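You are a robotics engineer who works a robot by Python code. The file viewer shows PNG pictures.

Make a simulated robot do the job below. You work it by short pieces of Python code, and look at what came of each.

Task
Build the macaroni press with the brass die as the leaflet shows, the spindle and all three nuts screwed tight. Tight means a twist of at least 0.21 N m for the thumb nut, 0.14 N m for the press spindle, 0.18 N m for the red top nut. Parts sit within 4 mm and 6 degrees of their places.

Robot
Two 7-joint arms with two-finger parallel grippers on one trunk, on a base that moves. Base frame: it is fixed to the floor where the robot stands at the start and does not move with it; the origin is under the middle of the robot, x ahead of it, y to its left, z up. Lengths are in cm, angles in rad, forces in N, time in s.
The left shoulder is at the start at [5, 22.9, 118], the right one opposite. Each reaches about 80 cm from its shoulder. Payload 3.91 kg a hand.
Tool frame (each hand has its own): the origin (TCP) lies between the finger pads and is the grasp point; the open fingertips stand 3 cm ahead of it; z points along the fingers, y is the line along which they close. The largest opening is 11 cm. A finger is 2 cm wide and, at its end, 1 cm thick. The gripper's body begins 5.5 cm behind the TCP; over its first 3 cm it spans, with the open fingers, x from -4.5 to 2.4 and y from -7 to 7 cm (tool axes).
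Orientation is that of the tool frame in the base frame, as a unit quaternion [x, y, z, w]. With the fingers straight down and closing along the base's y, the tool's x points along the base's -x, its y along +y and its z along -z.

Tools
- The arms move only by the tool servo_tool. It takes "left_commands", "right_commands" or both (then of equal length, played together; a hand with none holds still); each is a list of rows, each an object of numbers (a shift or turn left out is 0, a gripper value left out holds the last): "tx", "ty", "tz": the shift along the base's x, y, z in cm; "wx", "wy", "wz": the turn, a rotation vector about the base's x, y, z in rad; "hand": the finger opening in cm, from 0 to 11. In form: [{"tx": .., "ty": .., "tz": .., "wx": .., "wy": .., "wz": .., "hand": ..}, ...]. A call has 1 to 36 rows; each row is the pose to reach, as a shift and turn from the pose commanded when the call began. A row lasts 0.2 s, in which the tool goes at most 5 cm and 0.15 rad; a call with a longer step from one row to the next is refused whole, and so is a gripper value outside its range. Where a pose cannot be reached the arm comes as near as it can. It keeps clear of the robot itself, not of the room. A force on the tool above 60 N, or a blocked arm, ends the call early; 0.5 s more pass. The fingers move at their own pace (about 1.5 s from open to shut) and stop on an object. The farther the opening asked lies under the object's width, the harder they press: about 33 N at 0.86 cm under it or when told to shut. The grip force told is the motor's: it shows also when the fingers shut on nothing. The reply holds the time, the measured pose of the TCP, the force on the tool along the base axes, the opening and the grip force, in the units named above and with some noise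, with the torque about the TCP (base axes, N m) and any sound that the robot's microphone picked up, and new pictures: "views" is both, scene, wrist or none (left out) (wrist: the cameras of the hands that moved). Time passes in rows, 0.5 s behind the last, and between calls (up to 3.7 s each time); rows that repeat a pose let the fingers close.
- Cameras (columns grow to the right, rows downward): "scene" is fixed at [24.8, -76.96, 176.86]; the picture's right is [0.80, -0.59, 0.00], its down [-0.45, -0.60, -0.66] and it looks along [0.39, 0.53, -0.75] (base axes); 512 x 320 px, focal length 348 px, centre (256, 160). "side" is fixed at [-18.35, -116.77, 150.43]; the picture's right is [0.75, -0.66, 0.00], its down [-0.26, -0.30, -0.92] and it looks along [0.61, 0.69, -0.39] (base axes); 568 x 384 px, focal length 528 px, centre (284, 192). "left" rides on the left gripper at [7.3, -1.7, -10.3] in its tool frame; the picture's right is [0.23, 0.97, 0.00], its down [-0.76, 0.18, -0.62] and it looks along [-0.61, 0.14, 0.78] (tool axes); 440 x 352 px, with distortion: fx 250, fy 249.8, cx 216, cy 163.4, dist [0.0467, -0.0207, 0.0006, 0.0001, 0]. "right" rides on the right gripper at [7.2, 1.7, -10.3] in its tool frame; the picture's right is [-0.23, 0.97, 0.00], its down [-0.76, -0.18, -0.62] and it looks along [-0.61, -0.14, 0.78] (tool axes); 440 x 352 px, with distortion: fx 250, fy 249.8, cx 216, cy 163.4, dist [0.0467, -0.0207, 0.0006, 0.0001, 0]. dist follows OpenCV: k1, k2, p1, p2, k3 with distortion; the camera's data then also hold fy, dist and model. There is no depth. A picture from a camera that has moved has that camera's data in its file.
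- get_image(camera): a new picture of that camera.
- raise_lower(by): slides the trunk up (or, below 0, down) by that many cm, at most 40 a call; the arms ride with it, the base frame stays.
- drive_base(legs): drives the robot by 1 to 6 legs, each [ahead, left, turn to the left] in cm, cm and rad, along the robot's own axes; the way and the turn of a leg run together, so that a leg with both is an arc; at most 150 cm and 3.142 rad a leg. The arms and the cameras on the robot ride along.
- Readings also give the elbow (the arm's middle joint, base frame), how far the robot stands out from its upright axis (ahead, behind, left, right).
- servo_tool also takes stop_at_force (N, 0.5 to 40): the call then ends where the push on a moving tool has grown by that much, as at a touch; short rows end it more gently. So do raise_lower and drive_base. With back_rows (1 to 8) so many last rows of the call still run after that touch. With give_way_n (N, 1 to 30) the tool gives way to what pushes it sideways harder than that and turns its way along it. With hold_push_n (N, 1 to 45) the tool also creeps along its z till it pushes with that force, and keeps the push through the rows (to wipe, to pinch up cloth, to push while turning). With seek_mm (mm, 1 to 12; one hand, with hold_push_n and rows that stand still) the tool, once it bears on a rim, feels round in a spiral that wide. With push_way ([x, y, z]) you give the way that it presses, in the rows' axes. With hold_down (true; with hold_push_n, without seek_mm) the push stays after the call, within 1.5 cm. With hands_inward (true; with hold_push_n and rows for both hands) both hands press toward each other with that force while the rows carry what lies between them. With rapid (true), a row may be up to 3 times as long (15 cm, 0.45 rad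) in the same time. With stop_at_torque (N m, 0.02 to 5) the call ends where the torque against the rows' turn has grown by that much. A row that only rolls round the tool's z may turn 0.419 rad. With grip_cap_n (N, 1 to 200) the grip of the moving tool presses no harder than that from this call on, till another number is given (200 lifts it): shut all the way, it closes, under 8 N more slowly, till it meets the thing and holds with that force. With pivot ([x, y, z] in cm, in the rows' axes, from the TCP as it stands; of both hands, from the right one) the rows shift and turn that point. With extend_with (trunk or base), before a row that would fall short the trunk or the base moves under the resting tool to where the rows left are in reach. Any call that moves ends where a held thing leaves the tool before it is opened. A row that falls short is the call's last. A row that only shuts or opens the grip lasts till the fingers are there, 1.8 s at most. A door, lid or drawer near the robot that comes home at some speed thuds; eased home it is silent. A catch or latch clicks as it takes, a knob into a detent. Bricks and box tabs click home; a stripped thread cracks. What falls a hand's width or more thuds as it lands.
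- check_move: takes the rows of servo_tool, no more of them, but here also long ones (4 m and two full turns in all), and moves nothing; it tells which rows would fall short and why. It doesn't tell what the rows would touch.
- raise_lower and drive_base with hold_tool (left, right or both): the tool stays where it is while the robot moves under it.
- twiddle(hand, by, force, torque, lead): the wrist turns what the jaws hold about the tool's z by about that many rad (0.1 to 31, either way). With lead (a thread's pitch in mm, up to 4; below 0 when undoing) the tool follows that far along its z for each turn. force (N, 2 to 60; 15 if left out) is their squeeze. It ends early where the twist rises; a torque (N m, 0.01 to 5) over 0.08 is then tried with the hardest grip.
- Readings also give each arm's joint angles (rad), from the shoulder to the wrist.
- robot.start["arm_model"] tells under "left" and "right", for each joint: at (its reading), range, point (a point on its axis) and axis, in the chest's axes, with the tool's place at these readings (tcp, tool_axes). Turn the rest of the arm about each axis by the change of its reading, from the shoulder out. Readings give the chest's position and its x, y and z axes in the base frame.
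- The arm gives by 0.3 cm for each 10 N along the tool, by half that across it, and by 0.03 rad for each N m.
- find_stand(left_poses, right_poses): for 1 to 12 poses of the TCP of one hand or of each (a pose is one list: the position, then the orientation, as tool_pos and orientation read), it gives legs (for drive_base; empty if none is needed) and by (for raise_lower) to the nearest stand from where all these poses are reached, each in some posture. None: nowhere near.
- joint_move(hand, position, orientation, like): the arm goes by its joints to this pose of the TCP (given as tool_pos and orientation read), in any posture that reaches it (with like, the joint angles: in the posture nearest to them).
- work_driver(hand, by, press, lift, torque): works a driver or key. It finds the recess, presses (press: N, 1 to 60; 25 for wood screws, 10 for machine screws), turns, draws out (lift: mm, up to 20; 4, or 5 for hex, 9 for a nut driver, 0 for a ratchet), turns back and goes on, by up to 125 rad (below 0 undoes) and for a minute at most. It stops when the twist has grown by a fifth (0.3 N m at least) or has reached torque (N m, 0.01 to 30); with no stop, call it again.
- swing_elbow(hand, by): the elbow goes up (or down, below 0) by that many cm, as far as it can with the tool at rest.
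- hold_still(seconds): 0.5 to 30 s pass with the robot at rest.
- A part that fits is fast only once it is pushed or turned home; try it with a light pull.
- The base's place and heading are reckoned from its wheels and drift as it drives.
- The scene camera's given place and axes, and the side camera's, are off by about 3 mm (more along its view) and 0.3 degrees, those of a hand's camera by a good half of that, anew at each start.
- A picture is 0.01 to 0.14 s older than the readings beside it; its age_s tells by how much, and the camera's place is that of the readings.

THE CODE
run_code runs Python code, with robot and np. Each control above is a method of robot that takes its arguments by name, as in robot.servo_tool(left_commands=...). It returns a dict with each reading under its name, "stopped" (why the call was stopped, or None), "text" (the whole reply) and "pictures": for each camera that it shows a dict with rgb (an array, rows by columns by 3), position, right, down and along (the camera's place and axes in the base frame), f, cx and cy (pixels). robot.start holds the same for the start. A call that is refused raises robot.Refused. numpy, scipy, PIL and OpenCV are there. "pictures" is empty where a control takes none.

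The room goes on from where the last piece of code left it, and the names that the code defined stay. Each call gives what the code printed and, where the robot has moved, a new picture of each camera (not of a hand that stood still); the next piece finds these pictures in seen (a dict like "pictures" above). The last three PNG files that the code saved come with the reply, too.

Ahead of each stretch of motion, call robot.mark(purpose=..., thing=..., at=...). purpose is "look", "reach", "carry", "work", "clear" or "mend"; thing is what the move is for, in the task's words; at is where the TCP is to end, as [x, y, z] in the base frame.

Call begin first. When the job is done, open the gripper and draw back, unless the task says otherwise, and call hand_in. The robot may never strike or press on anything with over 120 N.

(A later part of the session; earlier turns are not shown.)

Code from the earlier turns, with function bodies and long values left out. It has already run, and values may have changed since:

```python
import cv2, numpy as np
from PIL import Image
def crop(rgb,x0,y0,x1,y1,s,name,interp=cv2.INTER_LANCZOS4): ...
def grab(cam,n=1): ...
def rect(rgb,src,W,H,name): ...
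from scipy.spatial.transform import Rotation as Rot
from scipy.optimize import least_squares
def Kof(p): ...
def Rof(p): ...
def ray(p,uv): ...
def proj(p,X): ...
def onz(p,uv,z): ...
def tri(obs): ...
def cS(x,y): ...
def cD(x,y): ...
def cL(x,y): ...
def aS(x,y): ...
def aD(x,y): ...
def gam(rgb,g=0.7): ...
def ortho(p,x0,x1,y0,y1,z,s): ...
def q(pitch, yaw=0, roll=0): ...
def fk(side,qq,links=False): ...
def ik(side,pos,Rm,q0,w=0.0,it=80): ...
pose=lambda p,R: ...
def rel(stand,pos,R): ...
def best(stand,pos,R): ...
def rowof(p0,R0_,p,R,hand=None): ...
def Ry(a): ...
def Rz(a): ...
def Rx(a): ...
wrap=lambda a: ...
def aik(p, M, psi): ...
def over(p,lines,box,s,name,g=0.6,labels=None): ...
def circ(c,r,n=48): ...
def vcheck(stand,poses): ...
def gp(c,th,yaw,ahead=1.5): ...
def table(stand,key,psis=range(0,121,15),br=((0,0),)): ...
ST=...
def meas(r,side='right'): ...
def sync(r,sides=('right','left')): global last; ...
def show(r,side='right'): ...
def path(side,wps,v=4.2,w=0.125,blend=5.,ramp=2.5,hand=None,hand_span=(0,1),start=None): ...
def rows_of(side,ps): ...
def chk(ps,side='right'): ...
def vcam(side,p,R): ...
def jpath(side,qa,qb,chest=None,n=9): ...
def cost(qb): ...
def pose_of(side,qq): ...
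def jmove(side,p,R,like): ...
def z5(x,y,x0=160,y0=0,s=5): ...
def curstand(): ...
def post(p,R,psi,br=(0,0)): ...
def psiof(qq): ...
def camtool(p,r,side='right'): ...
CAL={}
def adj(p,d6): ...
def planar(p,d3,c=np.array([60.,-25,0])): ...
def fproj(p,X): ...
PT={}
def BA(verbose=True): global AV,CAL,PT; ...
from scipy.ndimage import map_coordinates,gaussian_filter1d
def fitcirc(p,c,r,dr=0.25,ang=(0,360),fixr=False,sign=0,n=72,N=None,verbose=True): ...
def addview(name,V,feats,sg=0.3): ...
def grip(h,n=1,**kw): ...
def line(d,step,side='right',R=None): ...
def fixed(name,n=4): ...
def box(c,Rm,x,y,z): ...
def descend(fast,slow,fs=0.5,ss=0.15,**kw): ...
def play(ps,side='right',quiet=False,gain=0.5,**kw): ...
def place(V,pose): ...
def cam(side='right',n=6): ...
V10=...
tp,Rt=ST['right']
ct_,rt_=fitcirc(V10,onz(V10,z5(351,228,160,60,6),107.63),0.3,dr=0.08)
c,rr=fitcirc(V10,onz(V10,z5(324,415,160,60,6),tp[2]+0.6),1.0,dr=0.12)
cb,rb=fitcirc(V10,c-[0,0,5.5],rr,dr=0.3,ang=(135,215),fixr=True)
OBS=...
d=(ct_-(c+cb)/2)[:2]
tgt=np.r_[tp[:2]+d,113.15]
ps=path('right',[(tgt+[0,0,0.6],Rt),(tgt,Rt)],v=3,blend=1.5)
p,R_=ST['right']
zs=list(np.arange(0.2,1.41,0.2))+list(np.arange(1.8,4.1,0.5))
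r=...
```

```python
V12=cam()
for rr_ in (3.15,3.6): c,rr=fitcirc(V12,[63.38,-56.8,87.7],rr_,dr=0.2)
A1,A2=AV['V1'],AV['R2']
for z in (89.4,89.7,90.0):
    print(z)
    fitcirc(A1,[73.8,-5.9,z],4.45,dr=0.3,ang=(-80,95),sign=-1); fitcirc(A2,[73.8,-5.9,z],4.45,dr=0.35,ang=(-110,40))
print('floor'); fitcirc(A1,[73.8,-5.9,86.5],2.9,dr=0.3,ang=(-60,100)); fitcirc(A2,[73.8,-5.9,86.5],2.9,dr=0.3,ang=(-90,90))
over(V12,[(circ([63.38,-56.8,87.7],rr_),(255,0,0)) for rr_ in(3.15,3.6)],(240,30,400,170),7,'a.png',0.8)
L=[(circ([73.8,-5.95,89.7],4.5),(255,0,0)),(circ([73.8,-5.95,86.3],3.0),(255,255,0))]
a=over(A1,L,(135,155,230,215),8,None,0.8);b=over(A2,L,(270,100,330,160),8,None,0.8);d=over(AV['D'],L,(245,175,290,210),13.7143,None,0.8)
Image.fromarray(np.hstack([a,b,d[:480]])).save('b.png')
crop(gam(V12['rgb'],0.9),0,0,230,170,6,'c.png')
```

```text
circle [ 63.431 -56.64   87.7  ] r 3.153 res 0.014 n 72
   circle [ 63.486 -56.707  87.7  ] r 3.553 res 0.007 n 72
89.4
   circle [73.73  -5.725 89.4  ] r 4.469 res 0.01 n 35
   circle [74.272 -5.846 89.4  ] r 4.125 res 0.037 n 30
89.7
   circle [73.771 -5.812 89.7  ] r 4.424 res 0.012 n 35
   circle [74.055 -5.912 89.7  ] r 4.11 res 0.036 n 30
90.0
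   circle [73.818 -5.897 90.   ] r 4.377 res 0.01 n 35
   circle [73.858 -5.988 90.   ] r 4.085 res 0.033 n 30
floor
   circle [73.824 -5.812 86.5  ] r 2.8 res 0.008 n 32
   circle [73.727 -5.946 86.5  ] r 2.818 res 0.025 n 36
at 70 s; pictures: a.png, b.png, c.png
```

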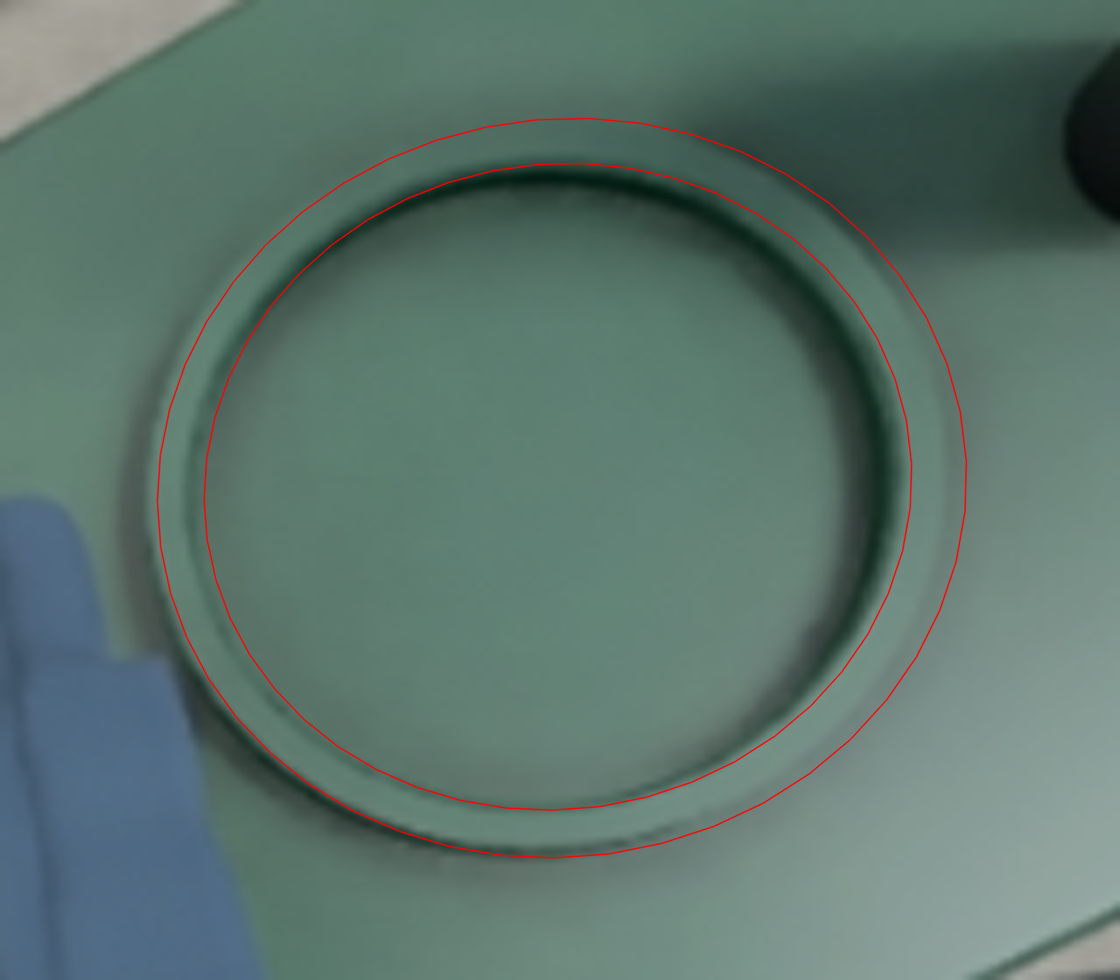

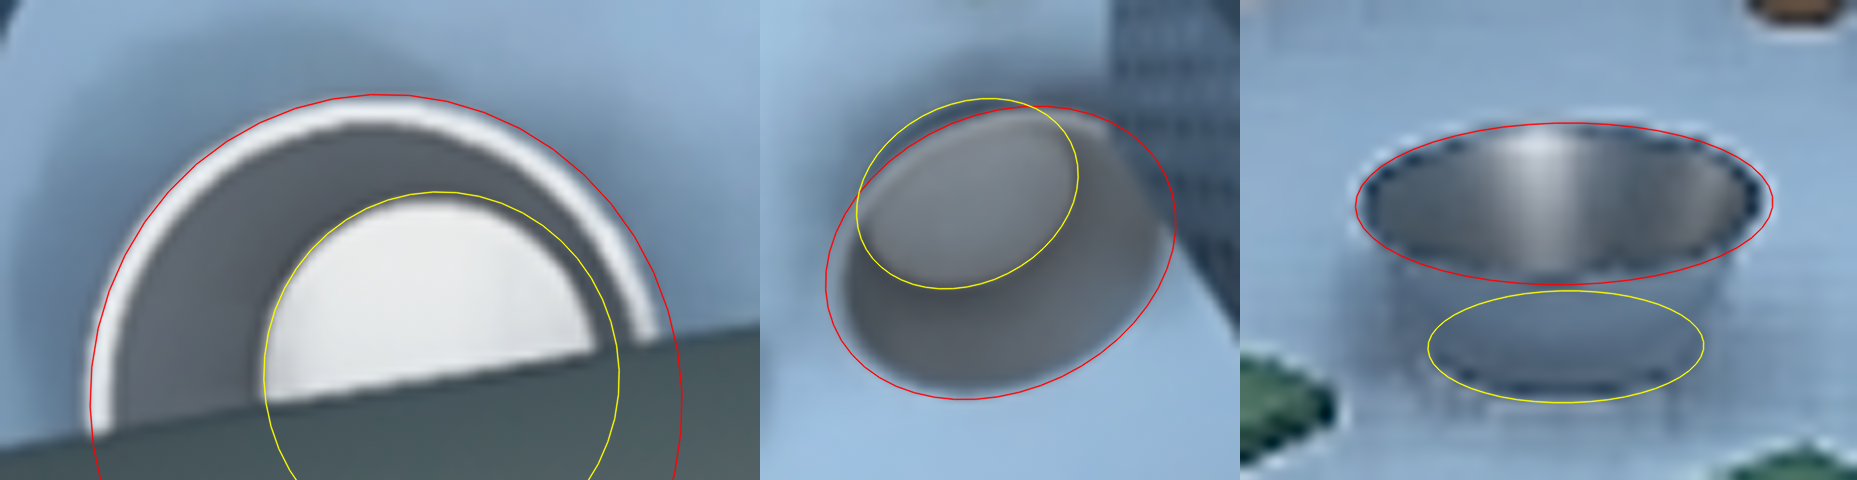

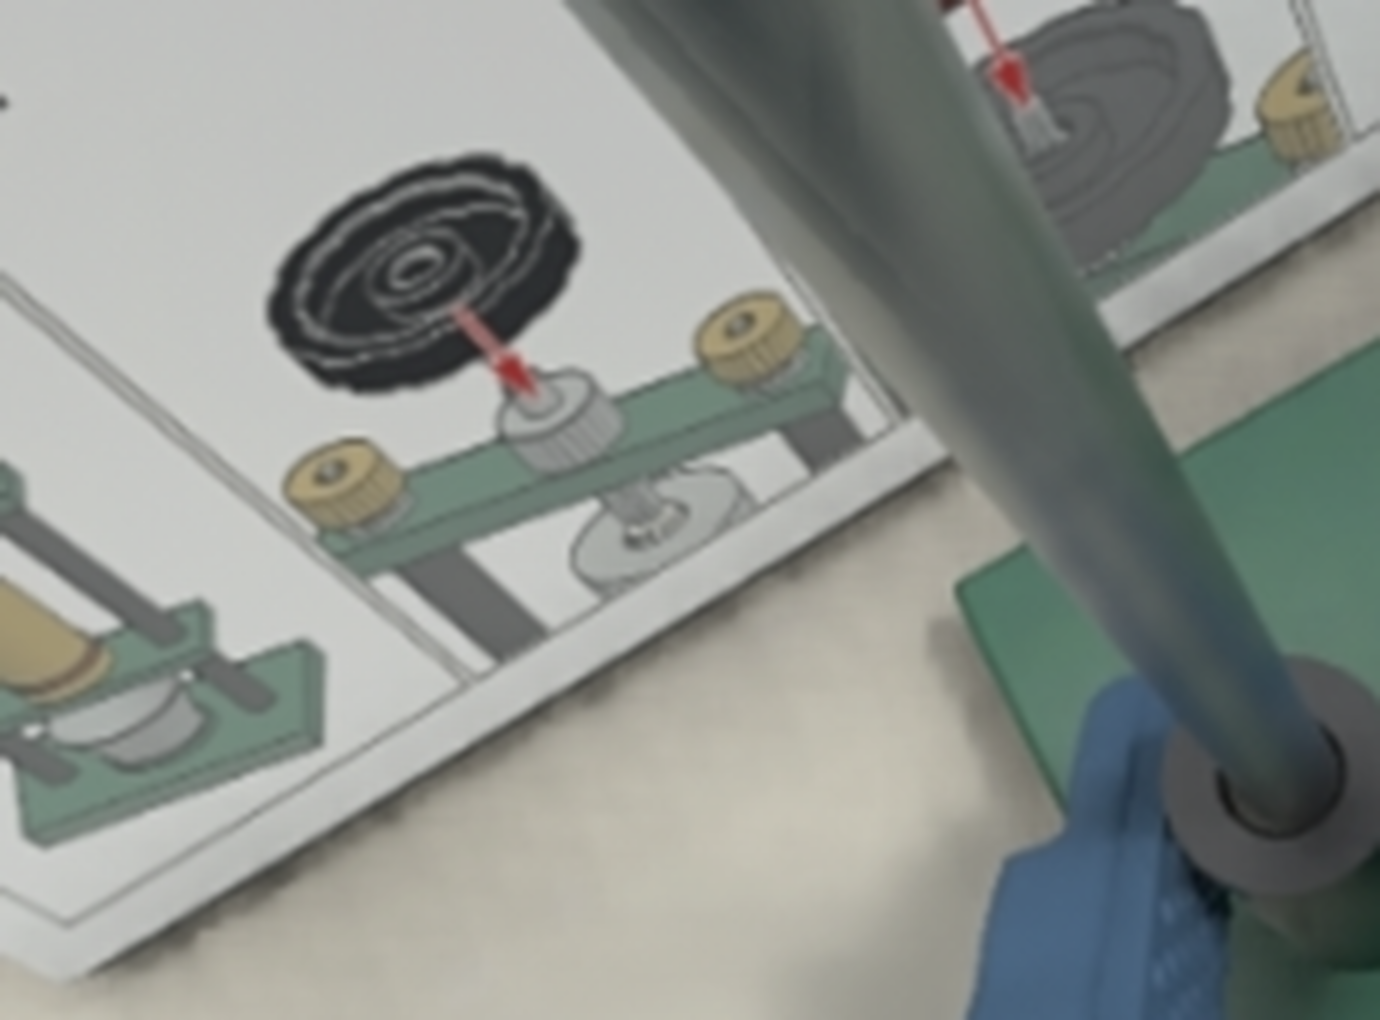

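```python
robot.mark(purpose='clear',thing='short spacer on the near rod',at=[58,-48,97.4])
r=grip(3.6)
p,R_=ST['right']; zt=R_.as_matrix()[:,2]
def rimgrasp(c,yaw):
    R=q(19.6,yaw,90); h=Rot.from_euler('z',yaw,degrees=True).apply([1,0,0]); return np.array(c)-4.22*h-1.1*R.as_matrix()[:,2],R
g,Rg=rimgrasp([73.8,-5.9,90.1],10); zg=Rg.as_matrix()[:,2]
ps=path('right',[(p-7*zt,R_),([60,-28,101],q(32,-5,135)),(g-5.5*zg,Rg)],blend=[3,10],hand=2.6,hand_span=(0.5,1)); t_=chk(ps); print(len(ps),t_)
robot.mark(purpose='reach',thing='bowl',at=list(g))
if t_.startswith('every'):
    r=play(ps); V13=cam()
    over(V13,[(circ([73.8,-5.9,90.1],4.35),(255,0,0)),(circ([73.8,-5.9,86.6],2.8),(255,255,0))],(120,0,440,200),4.5,'a.png',0.8)
```

```text
t=70.6 stop=None pos=[ 62.72 -49.59  92.41] z=[ 0.666 -0.243 -0.705] F=[-0.6, -0.2, -0.9] T=[0.0, -0.01, -0.01] gap=3.61 grip=0.1
   q=[0.89, 1.613, -1.478, 1.696, -2.564, 0.415, 1.246] elbow=[25.1, -46.19, 122.57]
    {"right joints allow a turn about the tool's z of": [1.745, -4.189], 'stops so far': 1}
21 every row is in reach
   err [-0.114 -0.053 -0.138] [-0.002 -0.004  0.005]
t=75.1 stop=None pos=[67.35 -7.07 96.18] z=[ 0.333  0.058 -0.941] F=[0.3, 0.2, 0.7] T=[0.0, -0.01, 0.0] gap=2.62 grip=0.0
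   q=[1.096, 0.735, -1.255, 1.883, -2.182, 1.456, -0.641] elbow=[45.59, -34.06, 112.11]
    {"right joints allow a turn about the tool's z of": [4.189, -2.443], 'stops so far': 1}
at 75 s; pictures: scene, right, side, a.png
```

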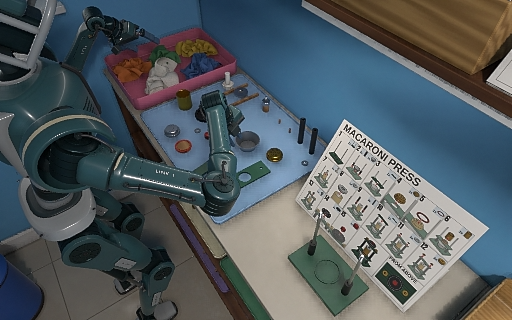

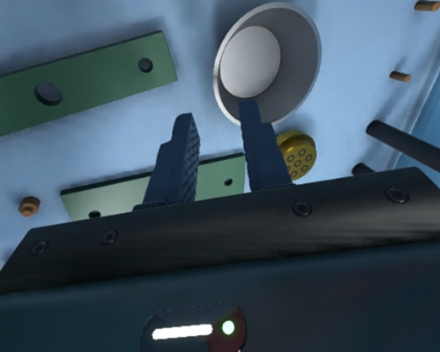

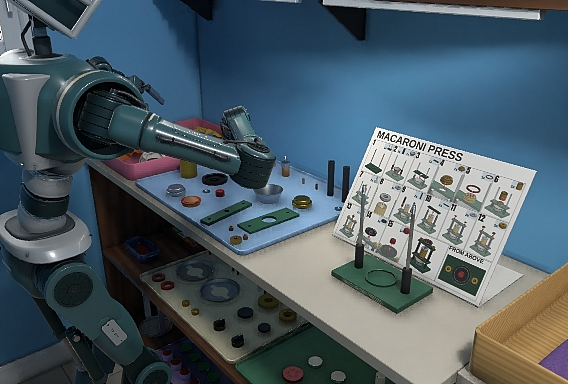

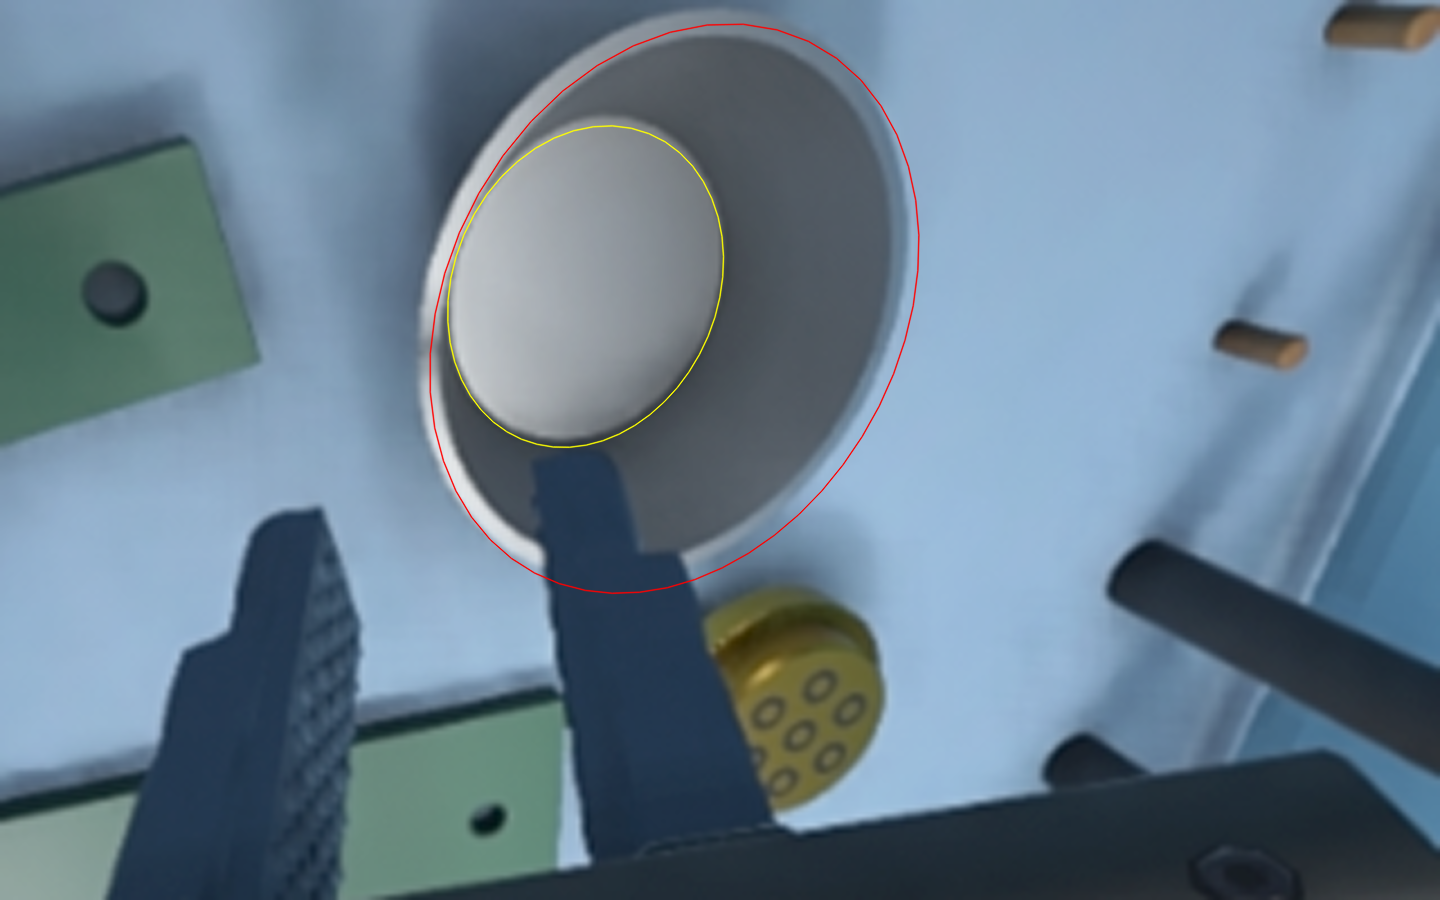

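```python
for z in(89.9,90.1):
    co,ro=fitcirc(V13,[73.7,-5.75,z],4.35,dr=0.2,ang=(60,235)); ci,ri=fitcirc(V13,[73.7,-5.75,z],4.05,dr=0.2,ang=[(-85,70),(180,235)],sign=1)
cf,rf=fitcirc(V13,[73.7,-5.75,86.55],2.8,dr=0.25,sign=-1)
addview('V13',V13,{'bar h3':z5(115,294,120,0,4.5),'pl h3':z5(487,818,120,0,4.5),'die':z5(799,735,120,0,4.5),'peg1':np.array([29,208.])},0.3)
OBS[-1]=OBS[-1][:3]+(1.5,)
BA(); print({k:PT[k].round(2) for k in('bar h1','bar h3','pl h1','pl h3','die')},AV['V13']['position']-V13['position'])
```

```text
circle [73.69  -5.715 89.9  ] r 4.34 res 0.007 n 35
   circle [73.706 -5.707 89.9  ] r 4.035 res 0.007 n 41
   circle [73.575 -5.649 90.1  ] r 4.288 res 0.007 n 35
   circle [73.747 -5.595 90.1  ] r 4.142 res 0.013 n 42
   circle [73.816 -5.778 86.55 ] r 2.778 res 0.018 n 72
scene [ 0.06  -0.066  0.487  0.001 -0.    -0.002]
side [ 0.002  0.163  0.222 -0.003  0.001  0.003]
left [ 0.045 -0.001  0.15  -0.    -0.001 -0.   ]
right [-0.154  0.063  0.043 -0.001 -0.002  0.001]
st0 [ 0.093 -0.114  0.001]
rms 0.4640911599354304
  outlier c1 R2 [-0.1  1. ]
{'bar h1': array([52.21, -6.66, 87.32]), 'bar h3': array([65.24, -4.67, 87.32]), 'pl h1': array([ 57.99, -16.9 ,  87.13]), 'pl h3': array([ 71.14, -17.39,  87.13]), 'die': array([ 78.15, -15.79,  88.98])} [-0.074 -0.088  0.089]
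at 75 s; pictures: none, as the robot has not moved
```

```python
def rimgrasp(c,yaw):
    R=q(20.5,yaw,90); h=Rot.from_euler('z',yaw,degrees=True).apply([1,0,0]); return np.array(c)-4.18*h-1.15*R.as_matrix()[:,2],R
g,Rg=rimgrasp([73.75,-5.74,89.85],10)
r=play(path('right',[(g-2.5*Rg.as_matrix()[:,2],Rg),(g,Rg)],v=2.5,blend=1.5),gain=0.3); r=grip(0.0)
V14=cam(); over(V14,[(circ([73.75,-5.74,89.85],4.35),(255,0,0)),(circ([73.75,-5.74,86.55],2.8),(255,255,0))],(150,20,400,200),5,'a.png',0.8)
```

```text
err [-0.117  0.076 -0.057] [0.002 0.007 0.   ]
t=76.6 stop=None pos=[69.12 -6.46 90.87] z=[ 0.338  0.063 -0.939] F=[0.1, -0.2, 0.0] T=[-0.01, 0.0, 0.03] gap=2.62 grip=0.1
   q=[1.026, 0.679, -1.3, 1.742, -2.264, 1.328, -0.674] elbow=[46.01, -32.63, 109.87]
    {"right joints allow a turn about the tool's z of": [4.189, -2.618], 'stops so far': 1}
t=77.3 stop=None pos=[69.34 -6.55 91.19] z=[ 0.351  0.063 -0.934] F=[0.6, -0.3, 3.5] T=[0.08, -0.24, 0.02] gap=0.41 grip=32.8
   q=[1.028, 0.681, -1.3, 1.752, -2.276, 1.328, -0.667] elbow=[45.97, -32.8, 110.14]
    {"right joints allow a turn about the tool's z of": [4.189, -2.618], 'stops so far': 1}
at 77 s; pictures: scene, right, side, a.png
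```

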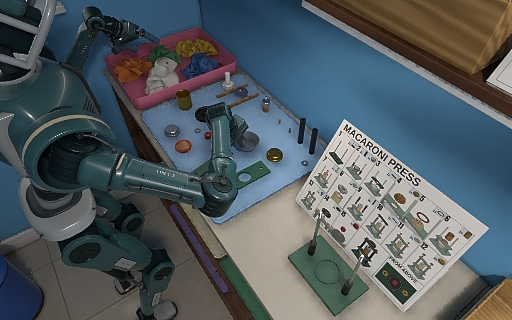

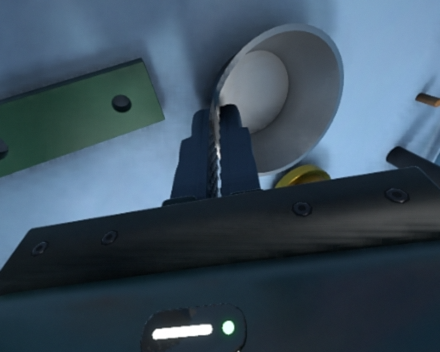

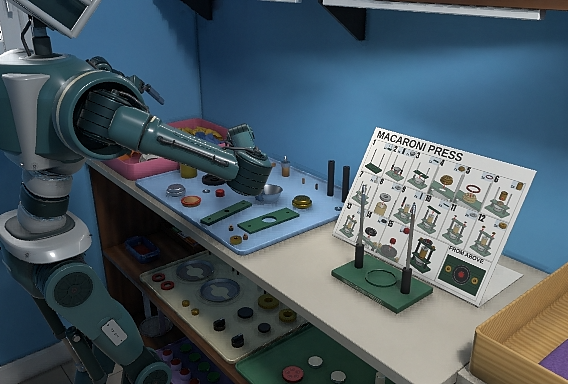

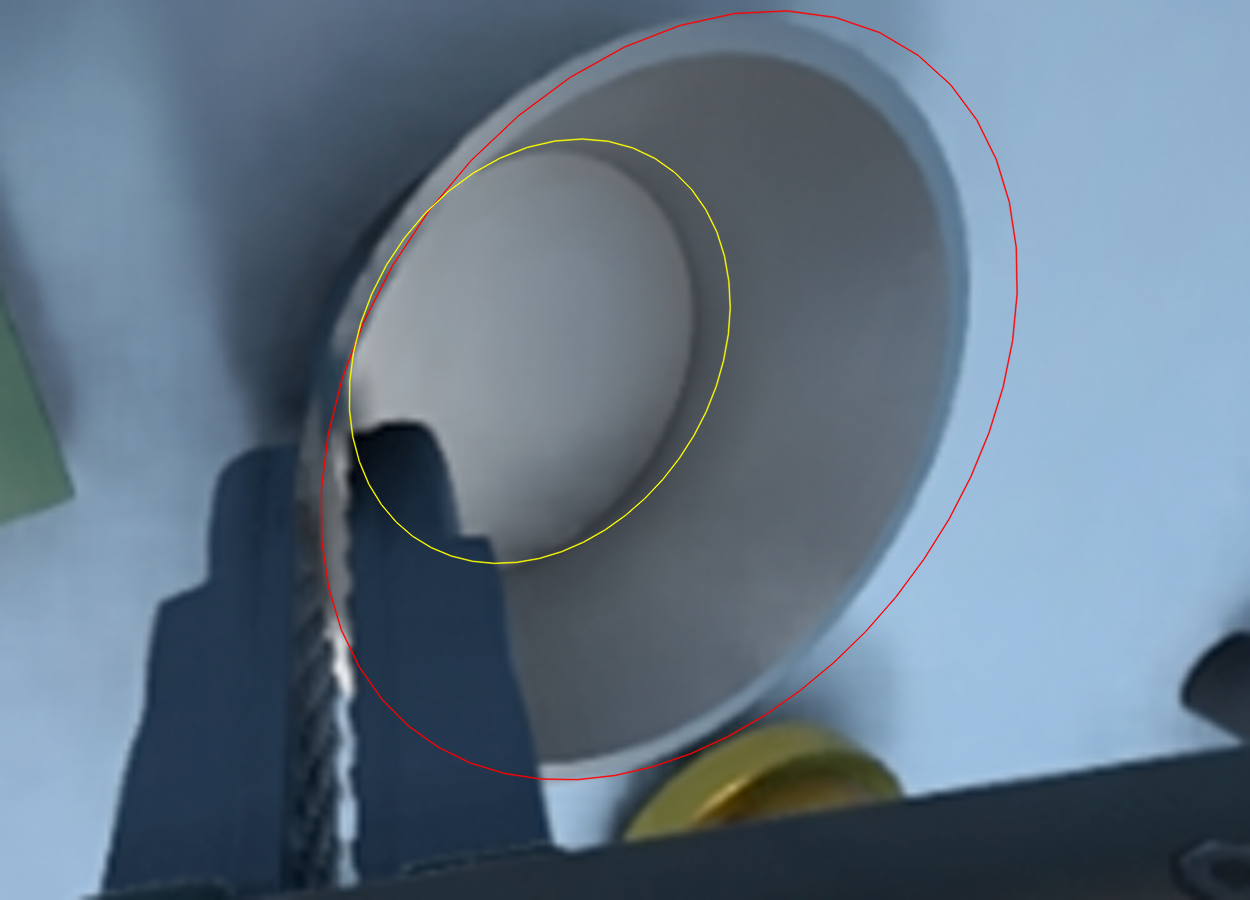

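```python
p,R_=ST['right']
Rb=q(20.5,-2,90); stopb=np.array([55.2-4.55,-56.6,95.2])
ps=path('right',[(p+[0,0,5.5],R_),([53,-30,97],q(20.5,4,90)),([50,-48,96],Rb),(stopb,Rb)],blend=[3,8,5]); t_=chk(ps+path('right',[(stopb+[8,0,0],Rb),(stopb+[8,0,-3],Rb)],start=(stopb,Rb))); print(len(ps),t_)
robot.mark(purpose='carry',thing='bowl into the ring of the base',at=[58.8,-56.7,92])
if t_.startswith('every'):
    r=play(ps); V15=cam()
    crop(gam(V15['rgb'],0.8),150,0,440,200,5,'a.png')
```

```text
17 every row is in reach
   err [-0.11  0.03  0.  ] [-0.004  0.001  0.003]
t=81.1 stop=None pos=[ 50.54 -56.57  95.2 ] z=[ 0.349 -0.015 -0.937] F=[0.2, -0.7, -0.7] T=[0.0, 0.01, -0.02] gap=0.38 grip=33.0
   q=[0.962, 1.836, -1.478, 1.518, -1.225, 0.749, -1.96] elbow=[19.09, -45.87, 126.36]
    {"right joints allow a turn about the tool's z of": [6.283, -1.047], 'stops so far': 1}
at 81 s; pictures: scene, right, side, a.png
```

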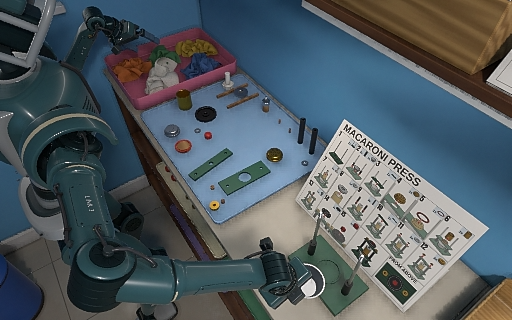

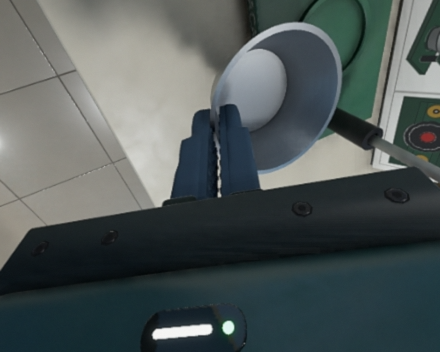

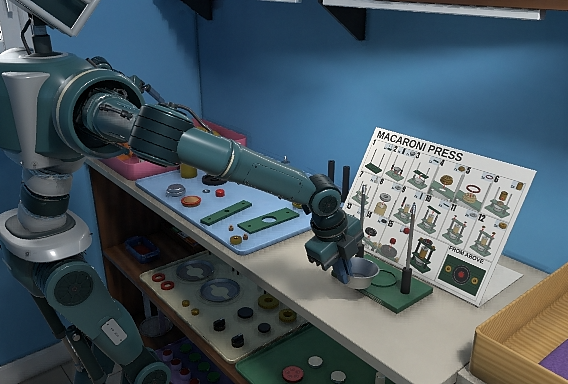

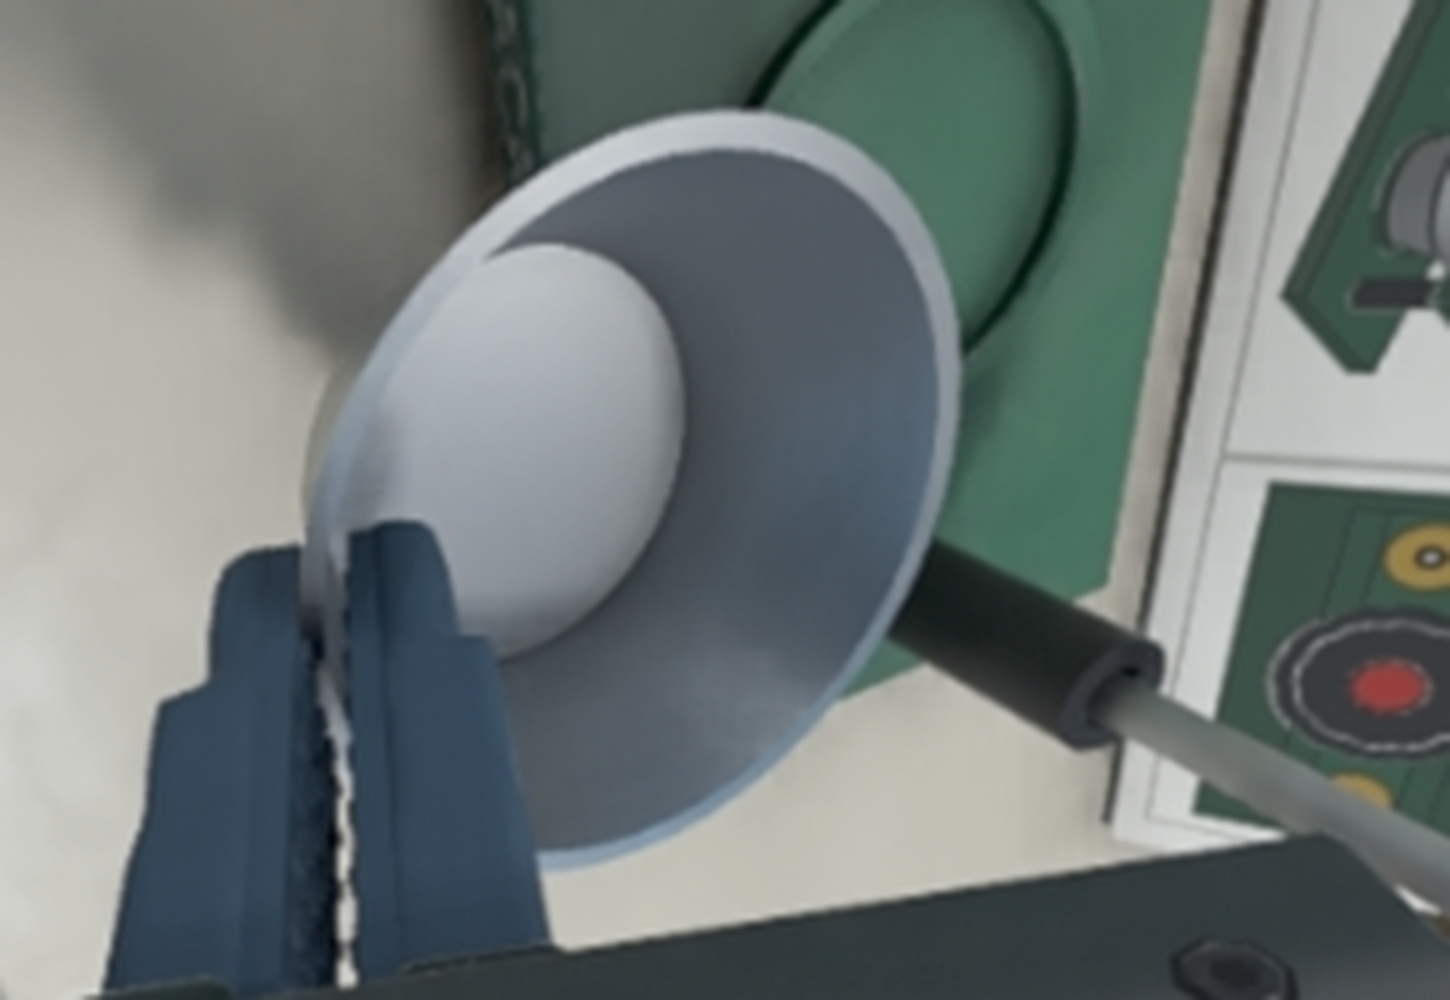

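```python
def edges(p,X,U,dr,sign=0):
    t=np.linspace(-dr,dr,41); Q=X[:,None]+U[:,None]*t[None,:,None]; uv=fproj(p,Q.reshape(-1,3)); im=p['rgb'].astype(float)
    v=np.stack([map_coordinates(im[...,k],[uv[:,1],uv[:,0]],order=3,mode='nearest') for k in range(3)],-1).reshape(len(X),-1,3)
    g=gaussian_filter1d(v,1.5,axis=1,order=1); G=np.linalg.norm(g,axis=2) if sign==0 else np.maximum(0,sign*g.sum(2))
    i=G.argmax(1); ok=(i>1)&(i<39); return uv.reshape(len(X),41,2)[np.arange(len(X)),i][ok],np.sqrt(G.max(1)/(G.max()+1e-9))[ok]
def frame(N):
    N=np.array(N,float)/np.linalg.norm(N); e1=np.cross([0,1,0],N); e1/=np.linalg.norm(e1); return e1,np.cross(N,e1),N
def circN(c,N,r,h=0,a=None):
    e1,e2,N=frame(N); a=np.linspace(0,2*np.pi,61) if a is None else a; U=np.cos(a)[:,None]*e1+np.sin(a)[:,None]*e2
    return np.array(c)+h*N+r*U,U
def fitbody(p,c,circs,N=(0,0,1),drs=(0.3,0.15,0.1,0.1),tilt=True,fixz=False,freeh=(),freer=()):
    x=np.r_[c,N[0],N[1],np.zeros(2*len(circs))]; x0=x.copy(); nc=len(circs)
    for dr in drs:
        E=[]
        for j,(r_,h,angs,sg) in enumerate(circs):
            a=np.radians(np.concatenate([np.arange(u,v,5) for u,v in angs])); X,U=circN(x[:3],[x[3],x[4],1],r_+x[5+nc+j],h+x[5+j],a)
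            uv,w=edges(p,X,U,dr,sg); E.append((ray(p,uv),w))
        def f(x):
            e1,e2,n=frame([x[3],x[4],1]); o=[]
            for j,((r_,h,_,_),(d,w)) in enumerate(zip(circs,E)):
                cc=x[:3]+(h+x[5+j])*n; Y=p['position']+d*(((cc-p['position'])@n)/(d@n))[:,None]
                o.append(w*(np.linalg.norm(Y-cc,axis=1)-r_-x[5+nc+j]))
            o.append([x[5+j]*(0.01 if j in freeh else 100) for j in range(nc)]+[x[5+nc+j]*(0.01 if j in freer else 100) for j in range(nc)]+list((x[3:5]-x0[3:5])*(0.01 if tilt else 100))+[(x[2]-x0[2])*(100 if fixz else 0.001)])
            return np.concatenate(o)
        o=least_squares(f,x,loss='soft_l1',f_scale=0.02); x=o.x
    print('   body',x[:3].round(3),'tilt deg',np.degrees(x[3:5]).round(2),'h',[round(c_[1]+d,2) for c_,d in zip(circs,x[5:5+nc])],'r',[round(c_[0]+d,3) for c_,d in zip(circs,x[5+nc:])],'res',np.median(np.abs(o.fun)).round(4))
    return x[:3],frame([x[3],x[4],1])[2]
fitbody(V13,[73.7,-5.71,89.87],[(4.35,0,[(60,235)],0),(4.05,0,[(-85,70),(180,235)],1),(2.79,-3.3,[(0,360)],-1)],drs=(.12,.1,.1),tilt=False,freeh=(2,),freer=(1,2))
tp,Rt=ST['right']
BC=[(4.35,0,[(-90,150)],0),(4.05,0,[(-90,130)],1),(2.79,-3.3,[(-80,110)],-1)]
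cb_,Nb=fitbody(V15,tp+[4.45,-0.1,-1.25],BC,N=(0.05,0,1),drs=(.25,.15,.1,.1))
cr,_=fitcirc(V15,[63.4,-56.8,87.75],3.16,dr=0.25,ang=(-50,40),fixr=True,sign=1)
cs_,_=fitcirc(V15,[63.14,-63.39,92.85],1.0,dr=0.25,fixr=True)
over(V15,[(circN(cb_,Nb,r_,h)[0],(255,0,0)) for r_,h,_,_ in BC]+[(circ([63.38,-56.8,87.75],r_),(255,255,0)) for r_ in(3.16,3.56)]+[(circ([63.14,-63.39,92.85],1),(255,255,0)),([[63.14,-63.39,87.4],[63.14,-63.39,100]],(0,255,0))],(150,0,440,200),5,'a.png',0.8)
```

```text
body [73.704 -5.716 89.903] tilt deg [ 0. -0.] h [np.float64(-0.0), np.float64(0.0), np.float64(-3.1)] r [np.float64(4.35), np.float64(4.031), np.float64(2.737)] res 0.0054
   body [ 55.119 -56.801  93.603] tilt deg [3.03 0.42] h [np.float64(0.0), np.float64(-0.0), np.float64(-3.3)] r [np.float64(4.35), np.float64(4.05), np.float64(2.79)] res 0.0068
   circle [ 63.296 -56.712  87.75 ] r 3.16 res 0.016 n 18
   circle [ 63.146 -63.319  92.85 ] r 1.0 res 0.026 n 72
at 81 s; pictures: a.png
```

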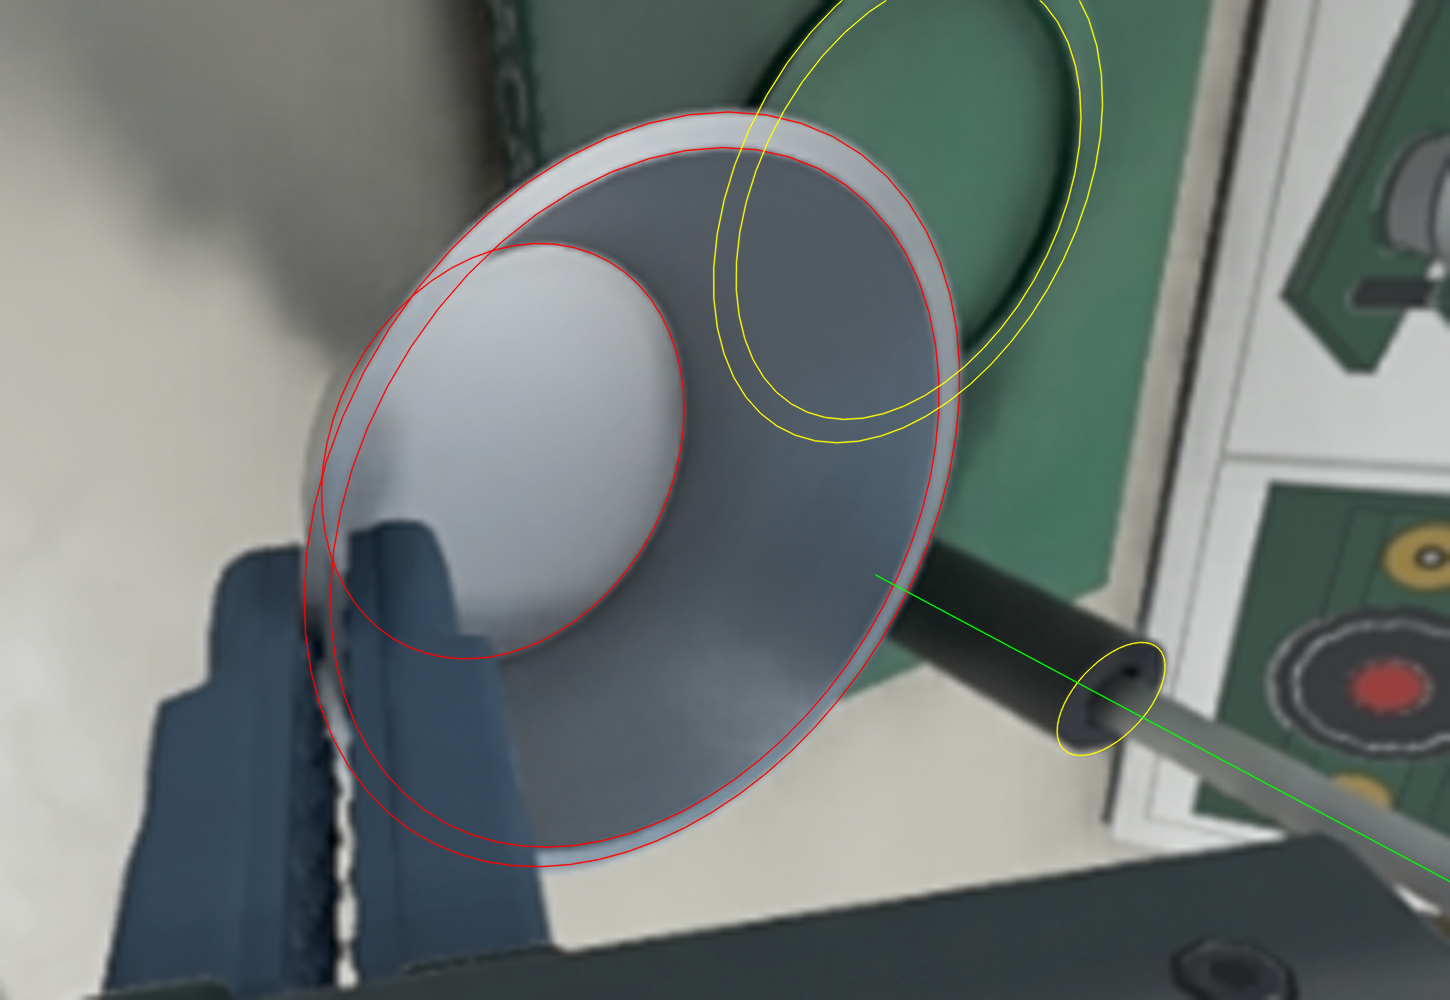

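```python
def seat(c,N,tgt,yaw=0,pose=None):
    p,R_=pose or ST['right']; ax=np.cross(N,[0,0,1.]); Q=Rot.from_euler('z',yaw,degrees=True)*Rot.from_rotvec(ax/max(np.linalg.norm(ax),1e-9)*np.arcsin(np.linalg.norm(ax)))
    return np.array(tgt,float)+Q.apply(p-c),Q*R_
pb,Rb=seat(cb_,Nb,[63.35,-56.76,90.97]); print(pb)
r=play(path('right',[(pb+[0,0,2.2],Rb),(pb+[0,0,1.0],Rb)],v=2.8,blend=1.5),gain=0)
V16=cam(); c_,N_=fitbody(V16,[63.35,-56.76,91.97],BC,drs=(.2,.1,.1)); cs_,_=fitcirc(V16,[63.14,-63.39,92.85],1.0,dr=0.25,fixr=True)
over(V16,[(circN(c_,N_,r_,h)[0],(255,0,0)) for r_,h,_,_ in BC]+[(circ([63.14,-63.39,92.85],1),(255,255,0))],(150,0,440,200),5,'a.png',0.8)
```

```text
[ 58.748 -56.555  92.327]
   err [ 0.062  0.155 -0.027] [-0.     0.003  0.002]
t=82.7 stop=None pos=[ 58.81 -56.4   93.3 ] z=[ 0.396 -0.007 -0.918] F=[-0.2, -0.4, -0.2] T=[-0.02, 0.0, 0.02] gap=0.38 grip=33.4
   q=[0.956, 1.593, -1.393, 1.292, -1.271, 0.771, -1.934] elbow=[25.67, -46.1, 122.52]
    {"right joints allow a turn about the tool's z of": [4.887, -1.047], 'stops so far': 1}
   body [ 63.321 -56.754  91.985] tilt deg [-0.24 -0.04] h [np.float64(0.0), np.float64(-0.0), np.float64(-3.3)] r [np.float64(4.35), np.float64(4.05), np.float64(2.79)] res 0.0071
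   circle [ 63.152 -63.201  92.85 ] r 1.0 res 0.077 n 72
at 83 s; pictures: scene, right, side, a.png
```

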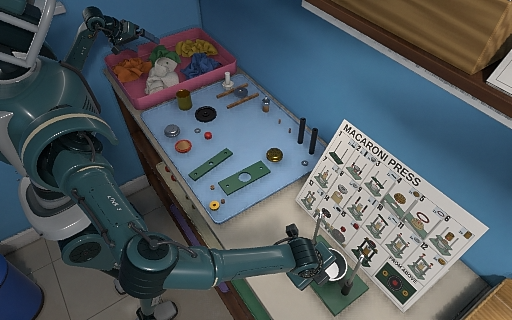

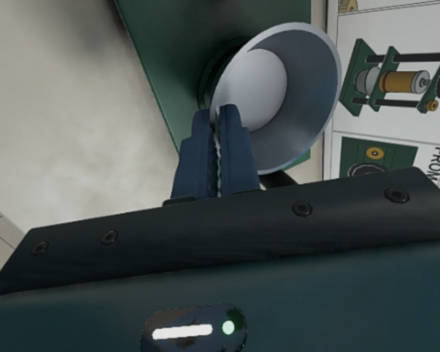

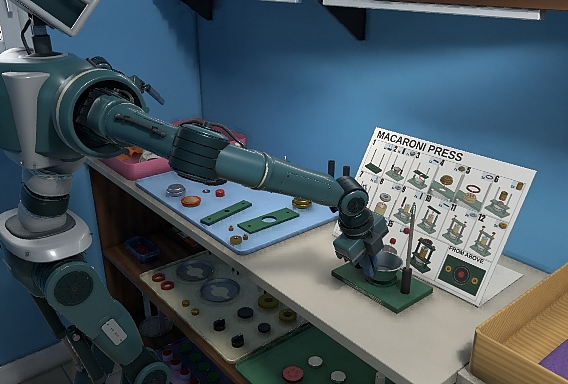

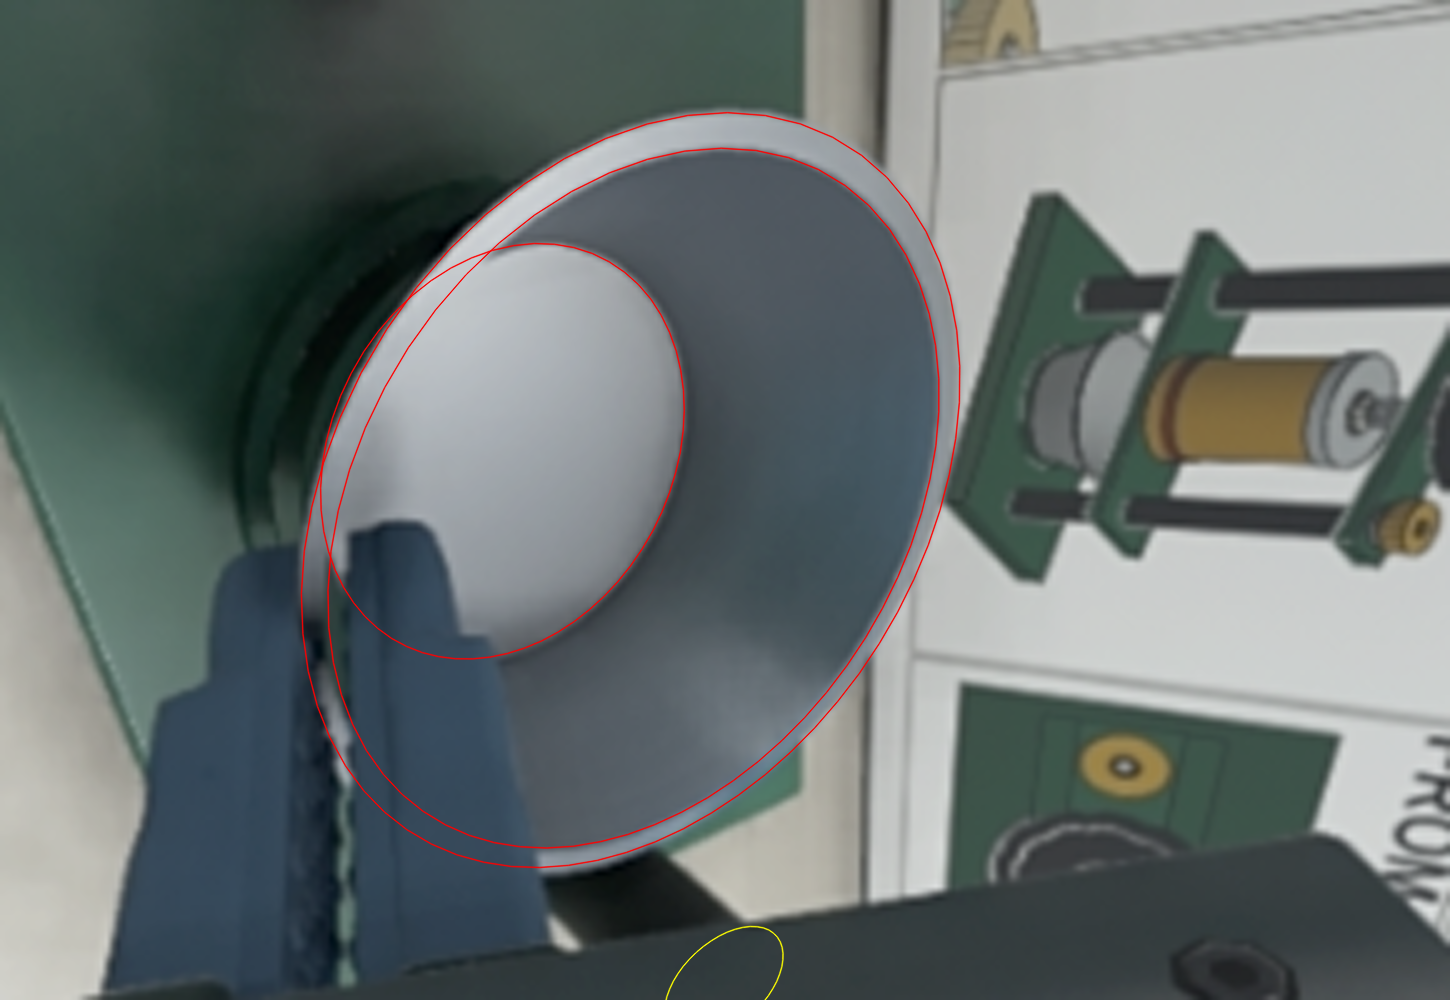

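```python
cr,_=fitcirc(V16,[63.35,-56.76,87.75],3.56,dr=0.25,ang=(115,215),fixr=True,sign=-1)
r=descend(0,1.6,ss=0.15,stop_at_force=3,gain=0)
V17=cam(); over(V16,[(circ([63.35,-56.76,87.75],r_),(255,255,0)) for r_ in(3.16,3.56)],(180,20,280,130),9,'a.png',0.5)
```

```text
circle [ 63.366 -56.883  87.75 ] r 3.56 res 0.011 n 18
t=85.4 stop=stopped in row 11 (right hand): the force on the tool changed by as much as was asked; the commanded pose now lies on the row's line, as far along as the tool got pos=[ 58.67 -56.57  92.05] z=[ 0.399 -0.009 -0.917] F=[0.0, 0.5, 0.1] T=[-0.02, -0.01, 0.06] gap=0.38 grip=32.7
   q=[0.937, 1.58, -1.407, 1.274, -1.246, 0.735, -1.955] elbow=[25.98, -46.05, 122.18]
    {"right joints allow a turn about the tool's z of": [4.887, -1.047], 'stops so far': 1, 'stopped in row 11 (right hand)': "the force on the tool changed by as much as was asked; the commanded pose now lies on the row's line, as far along as the tool got"}
at 85 s; pictures: scene, right, side, a.png
```

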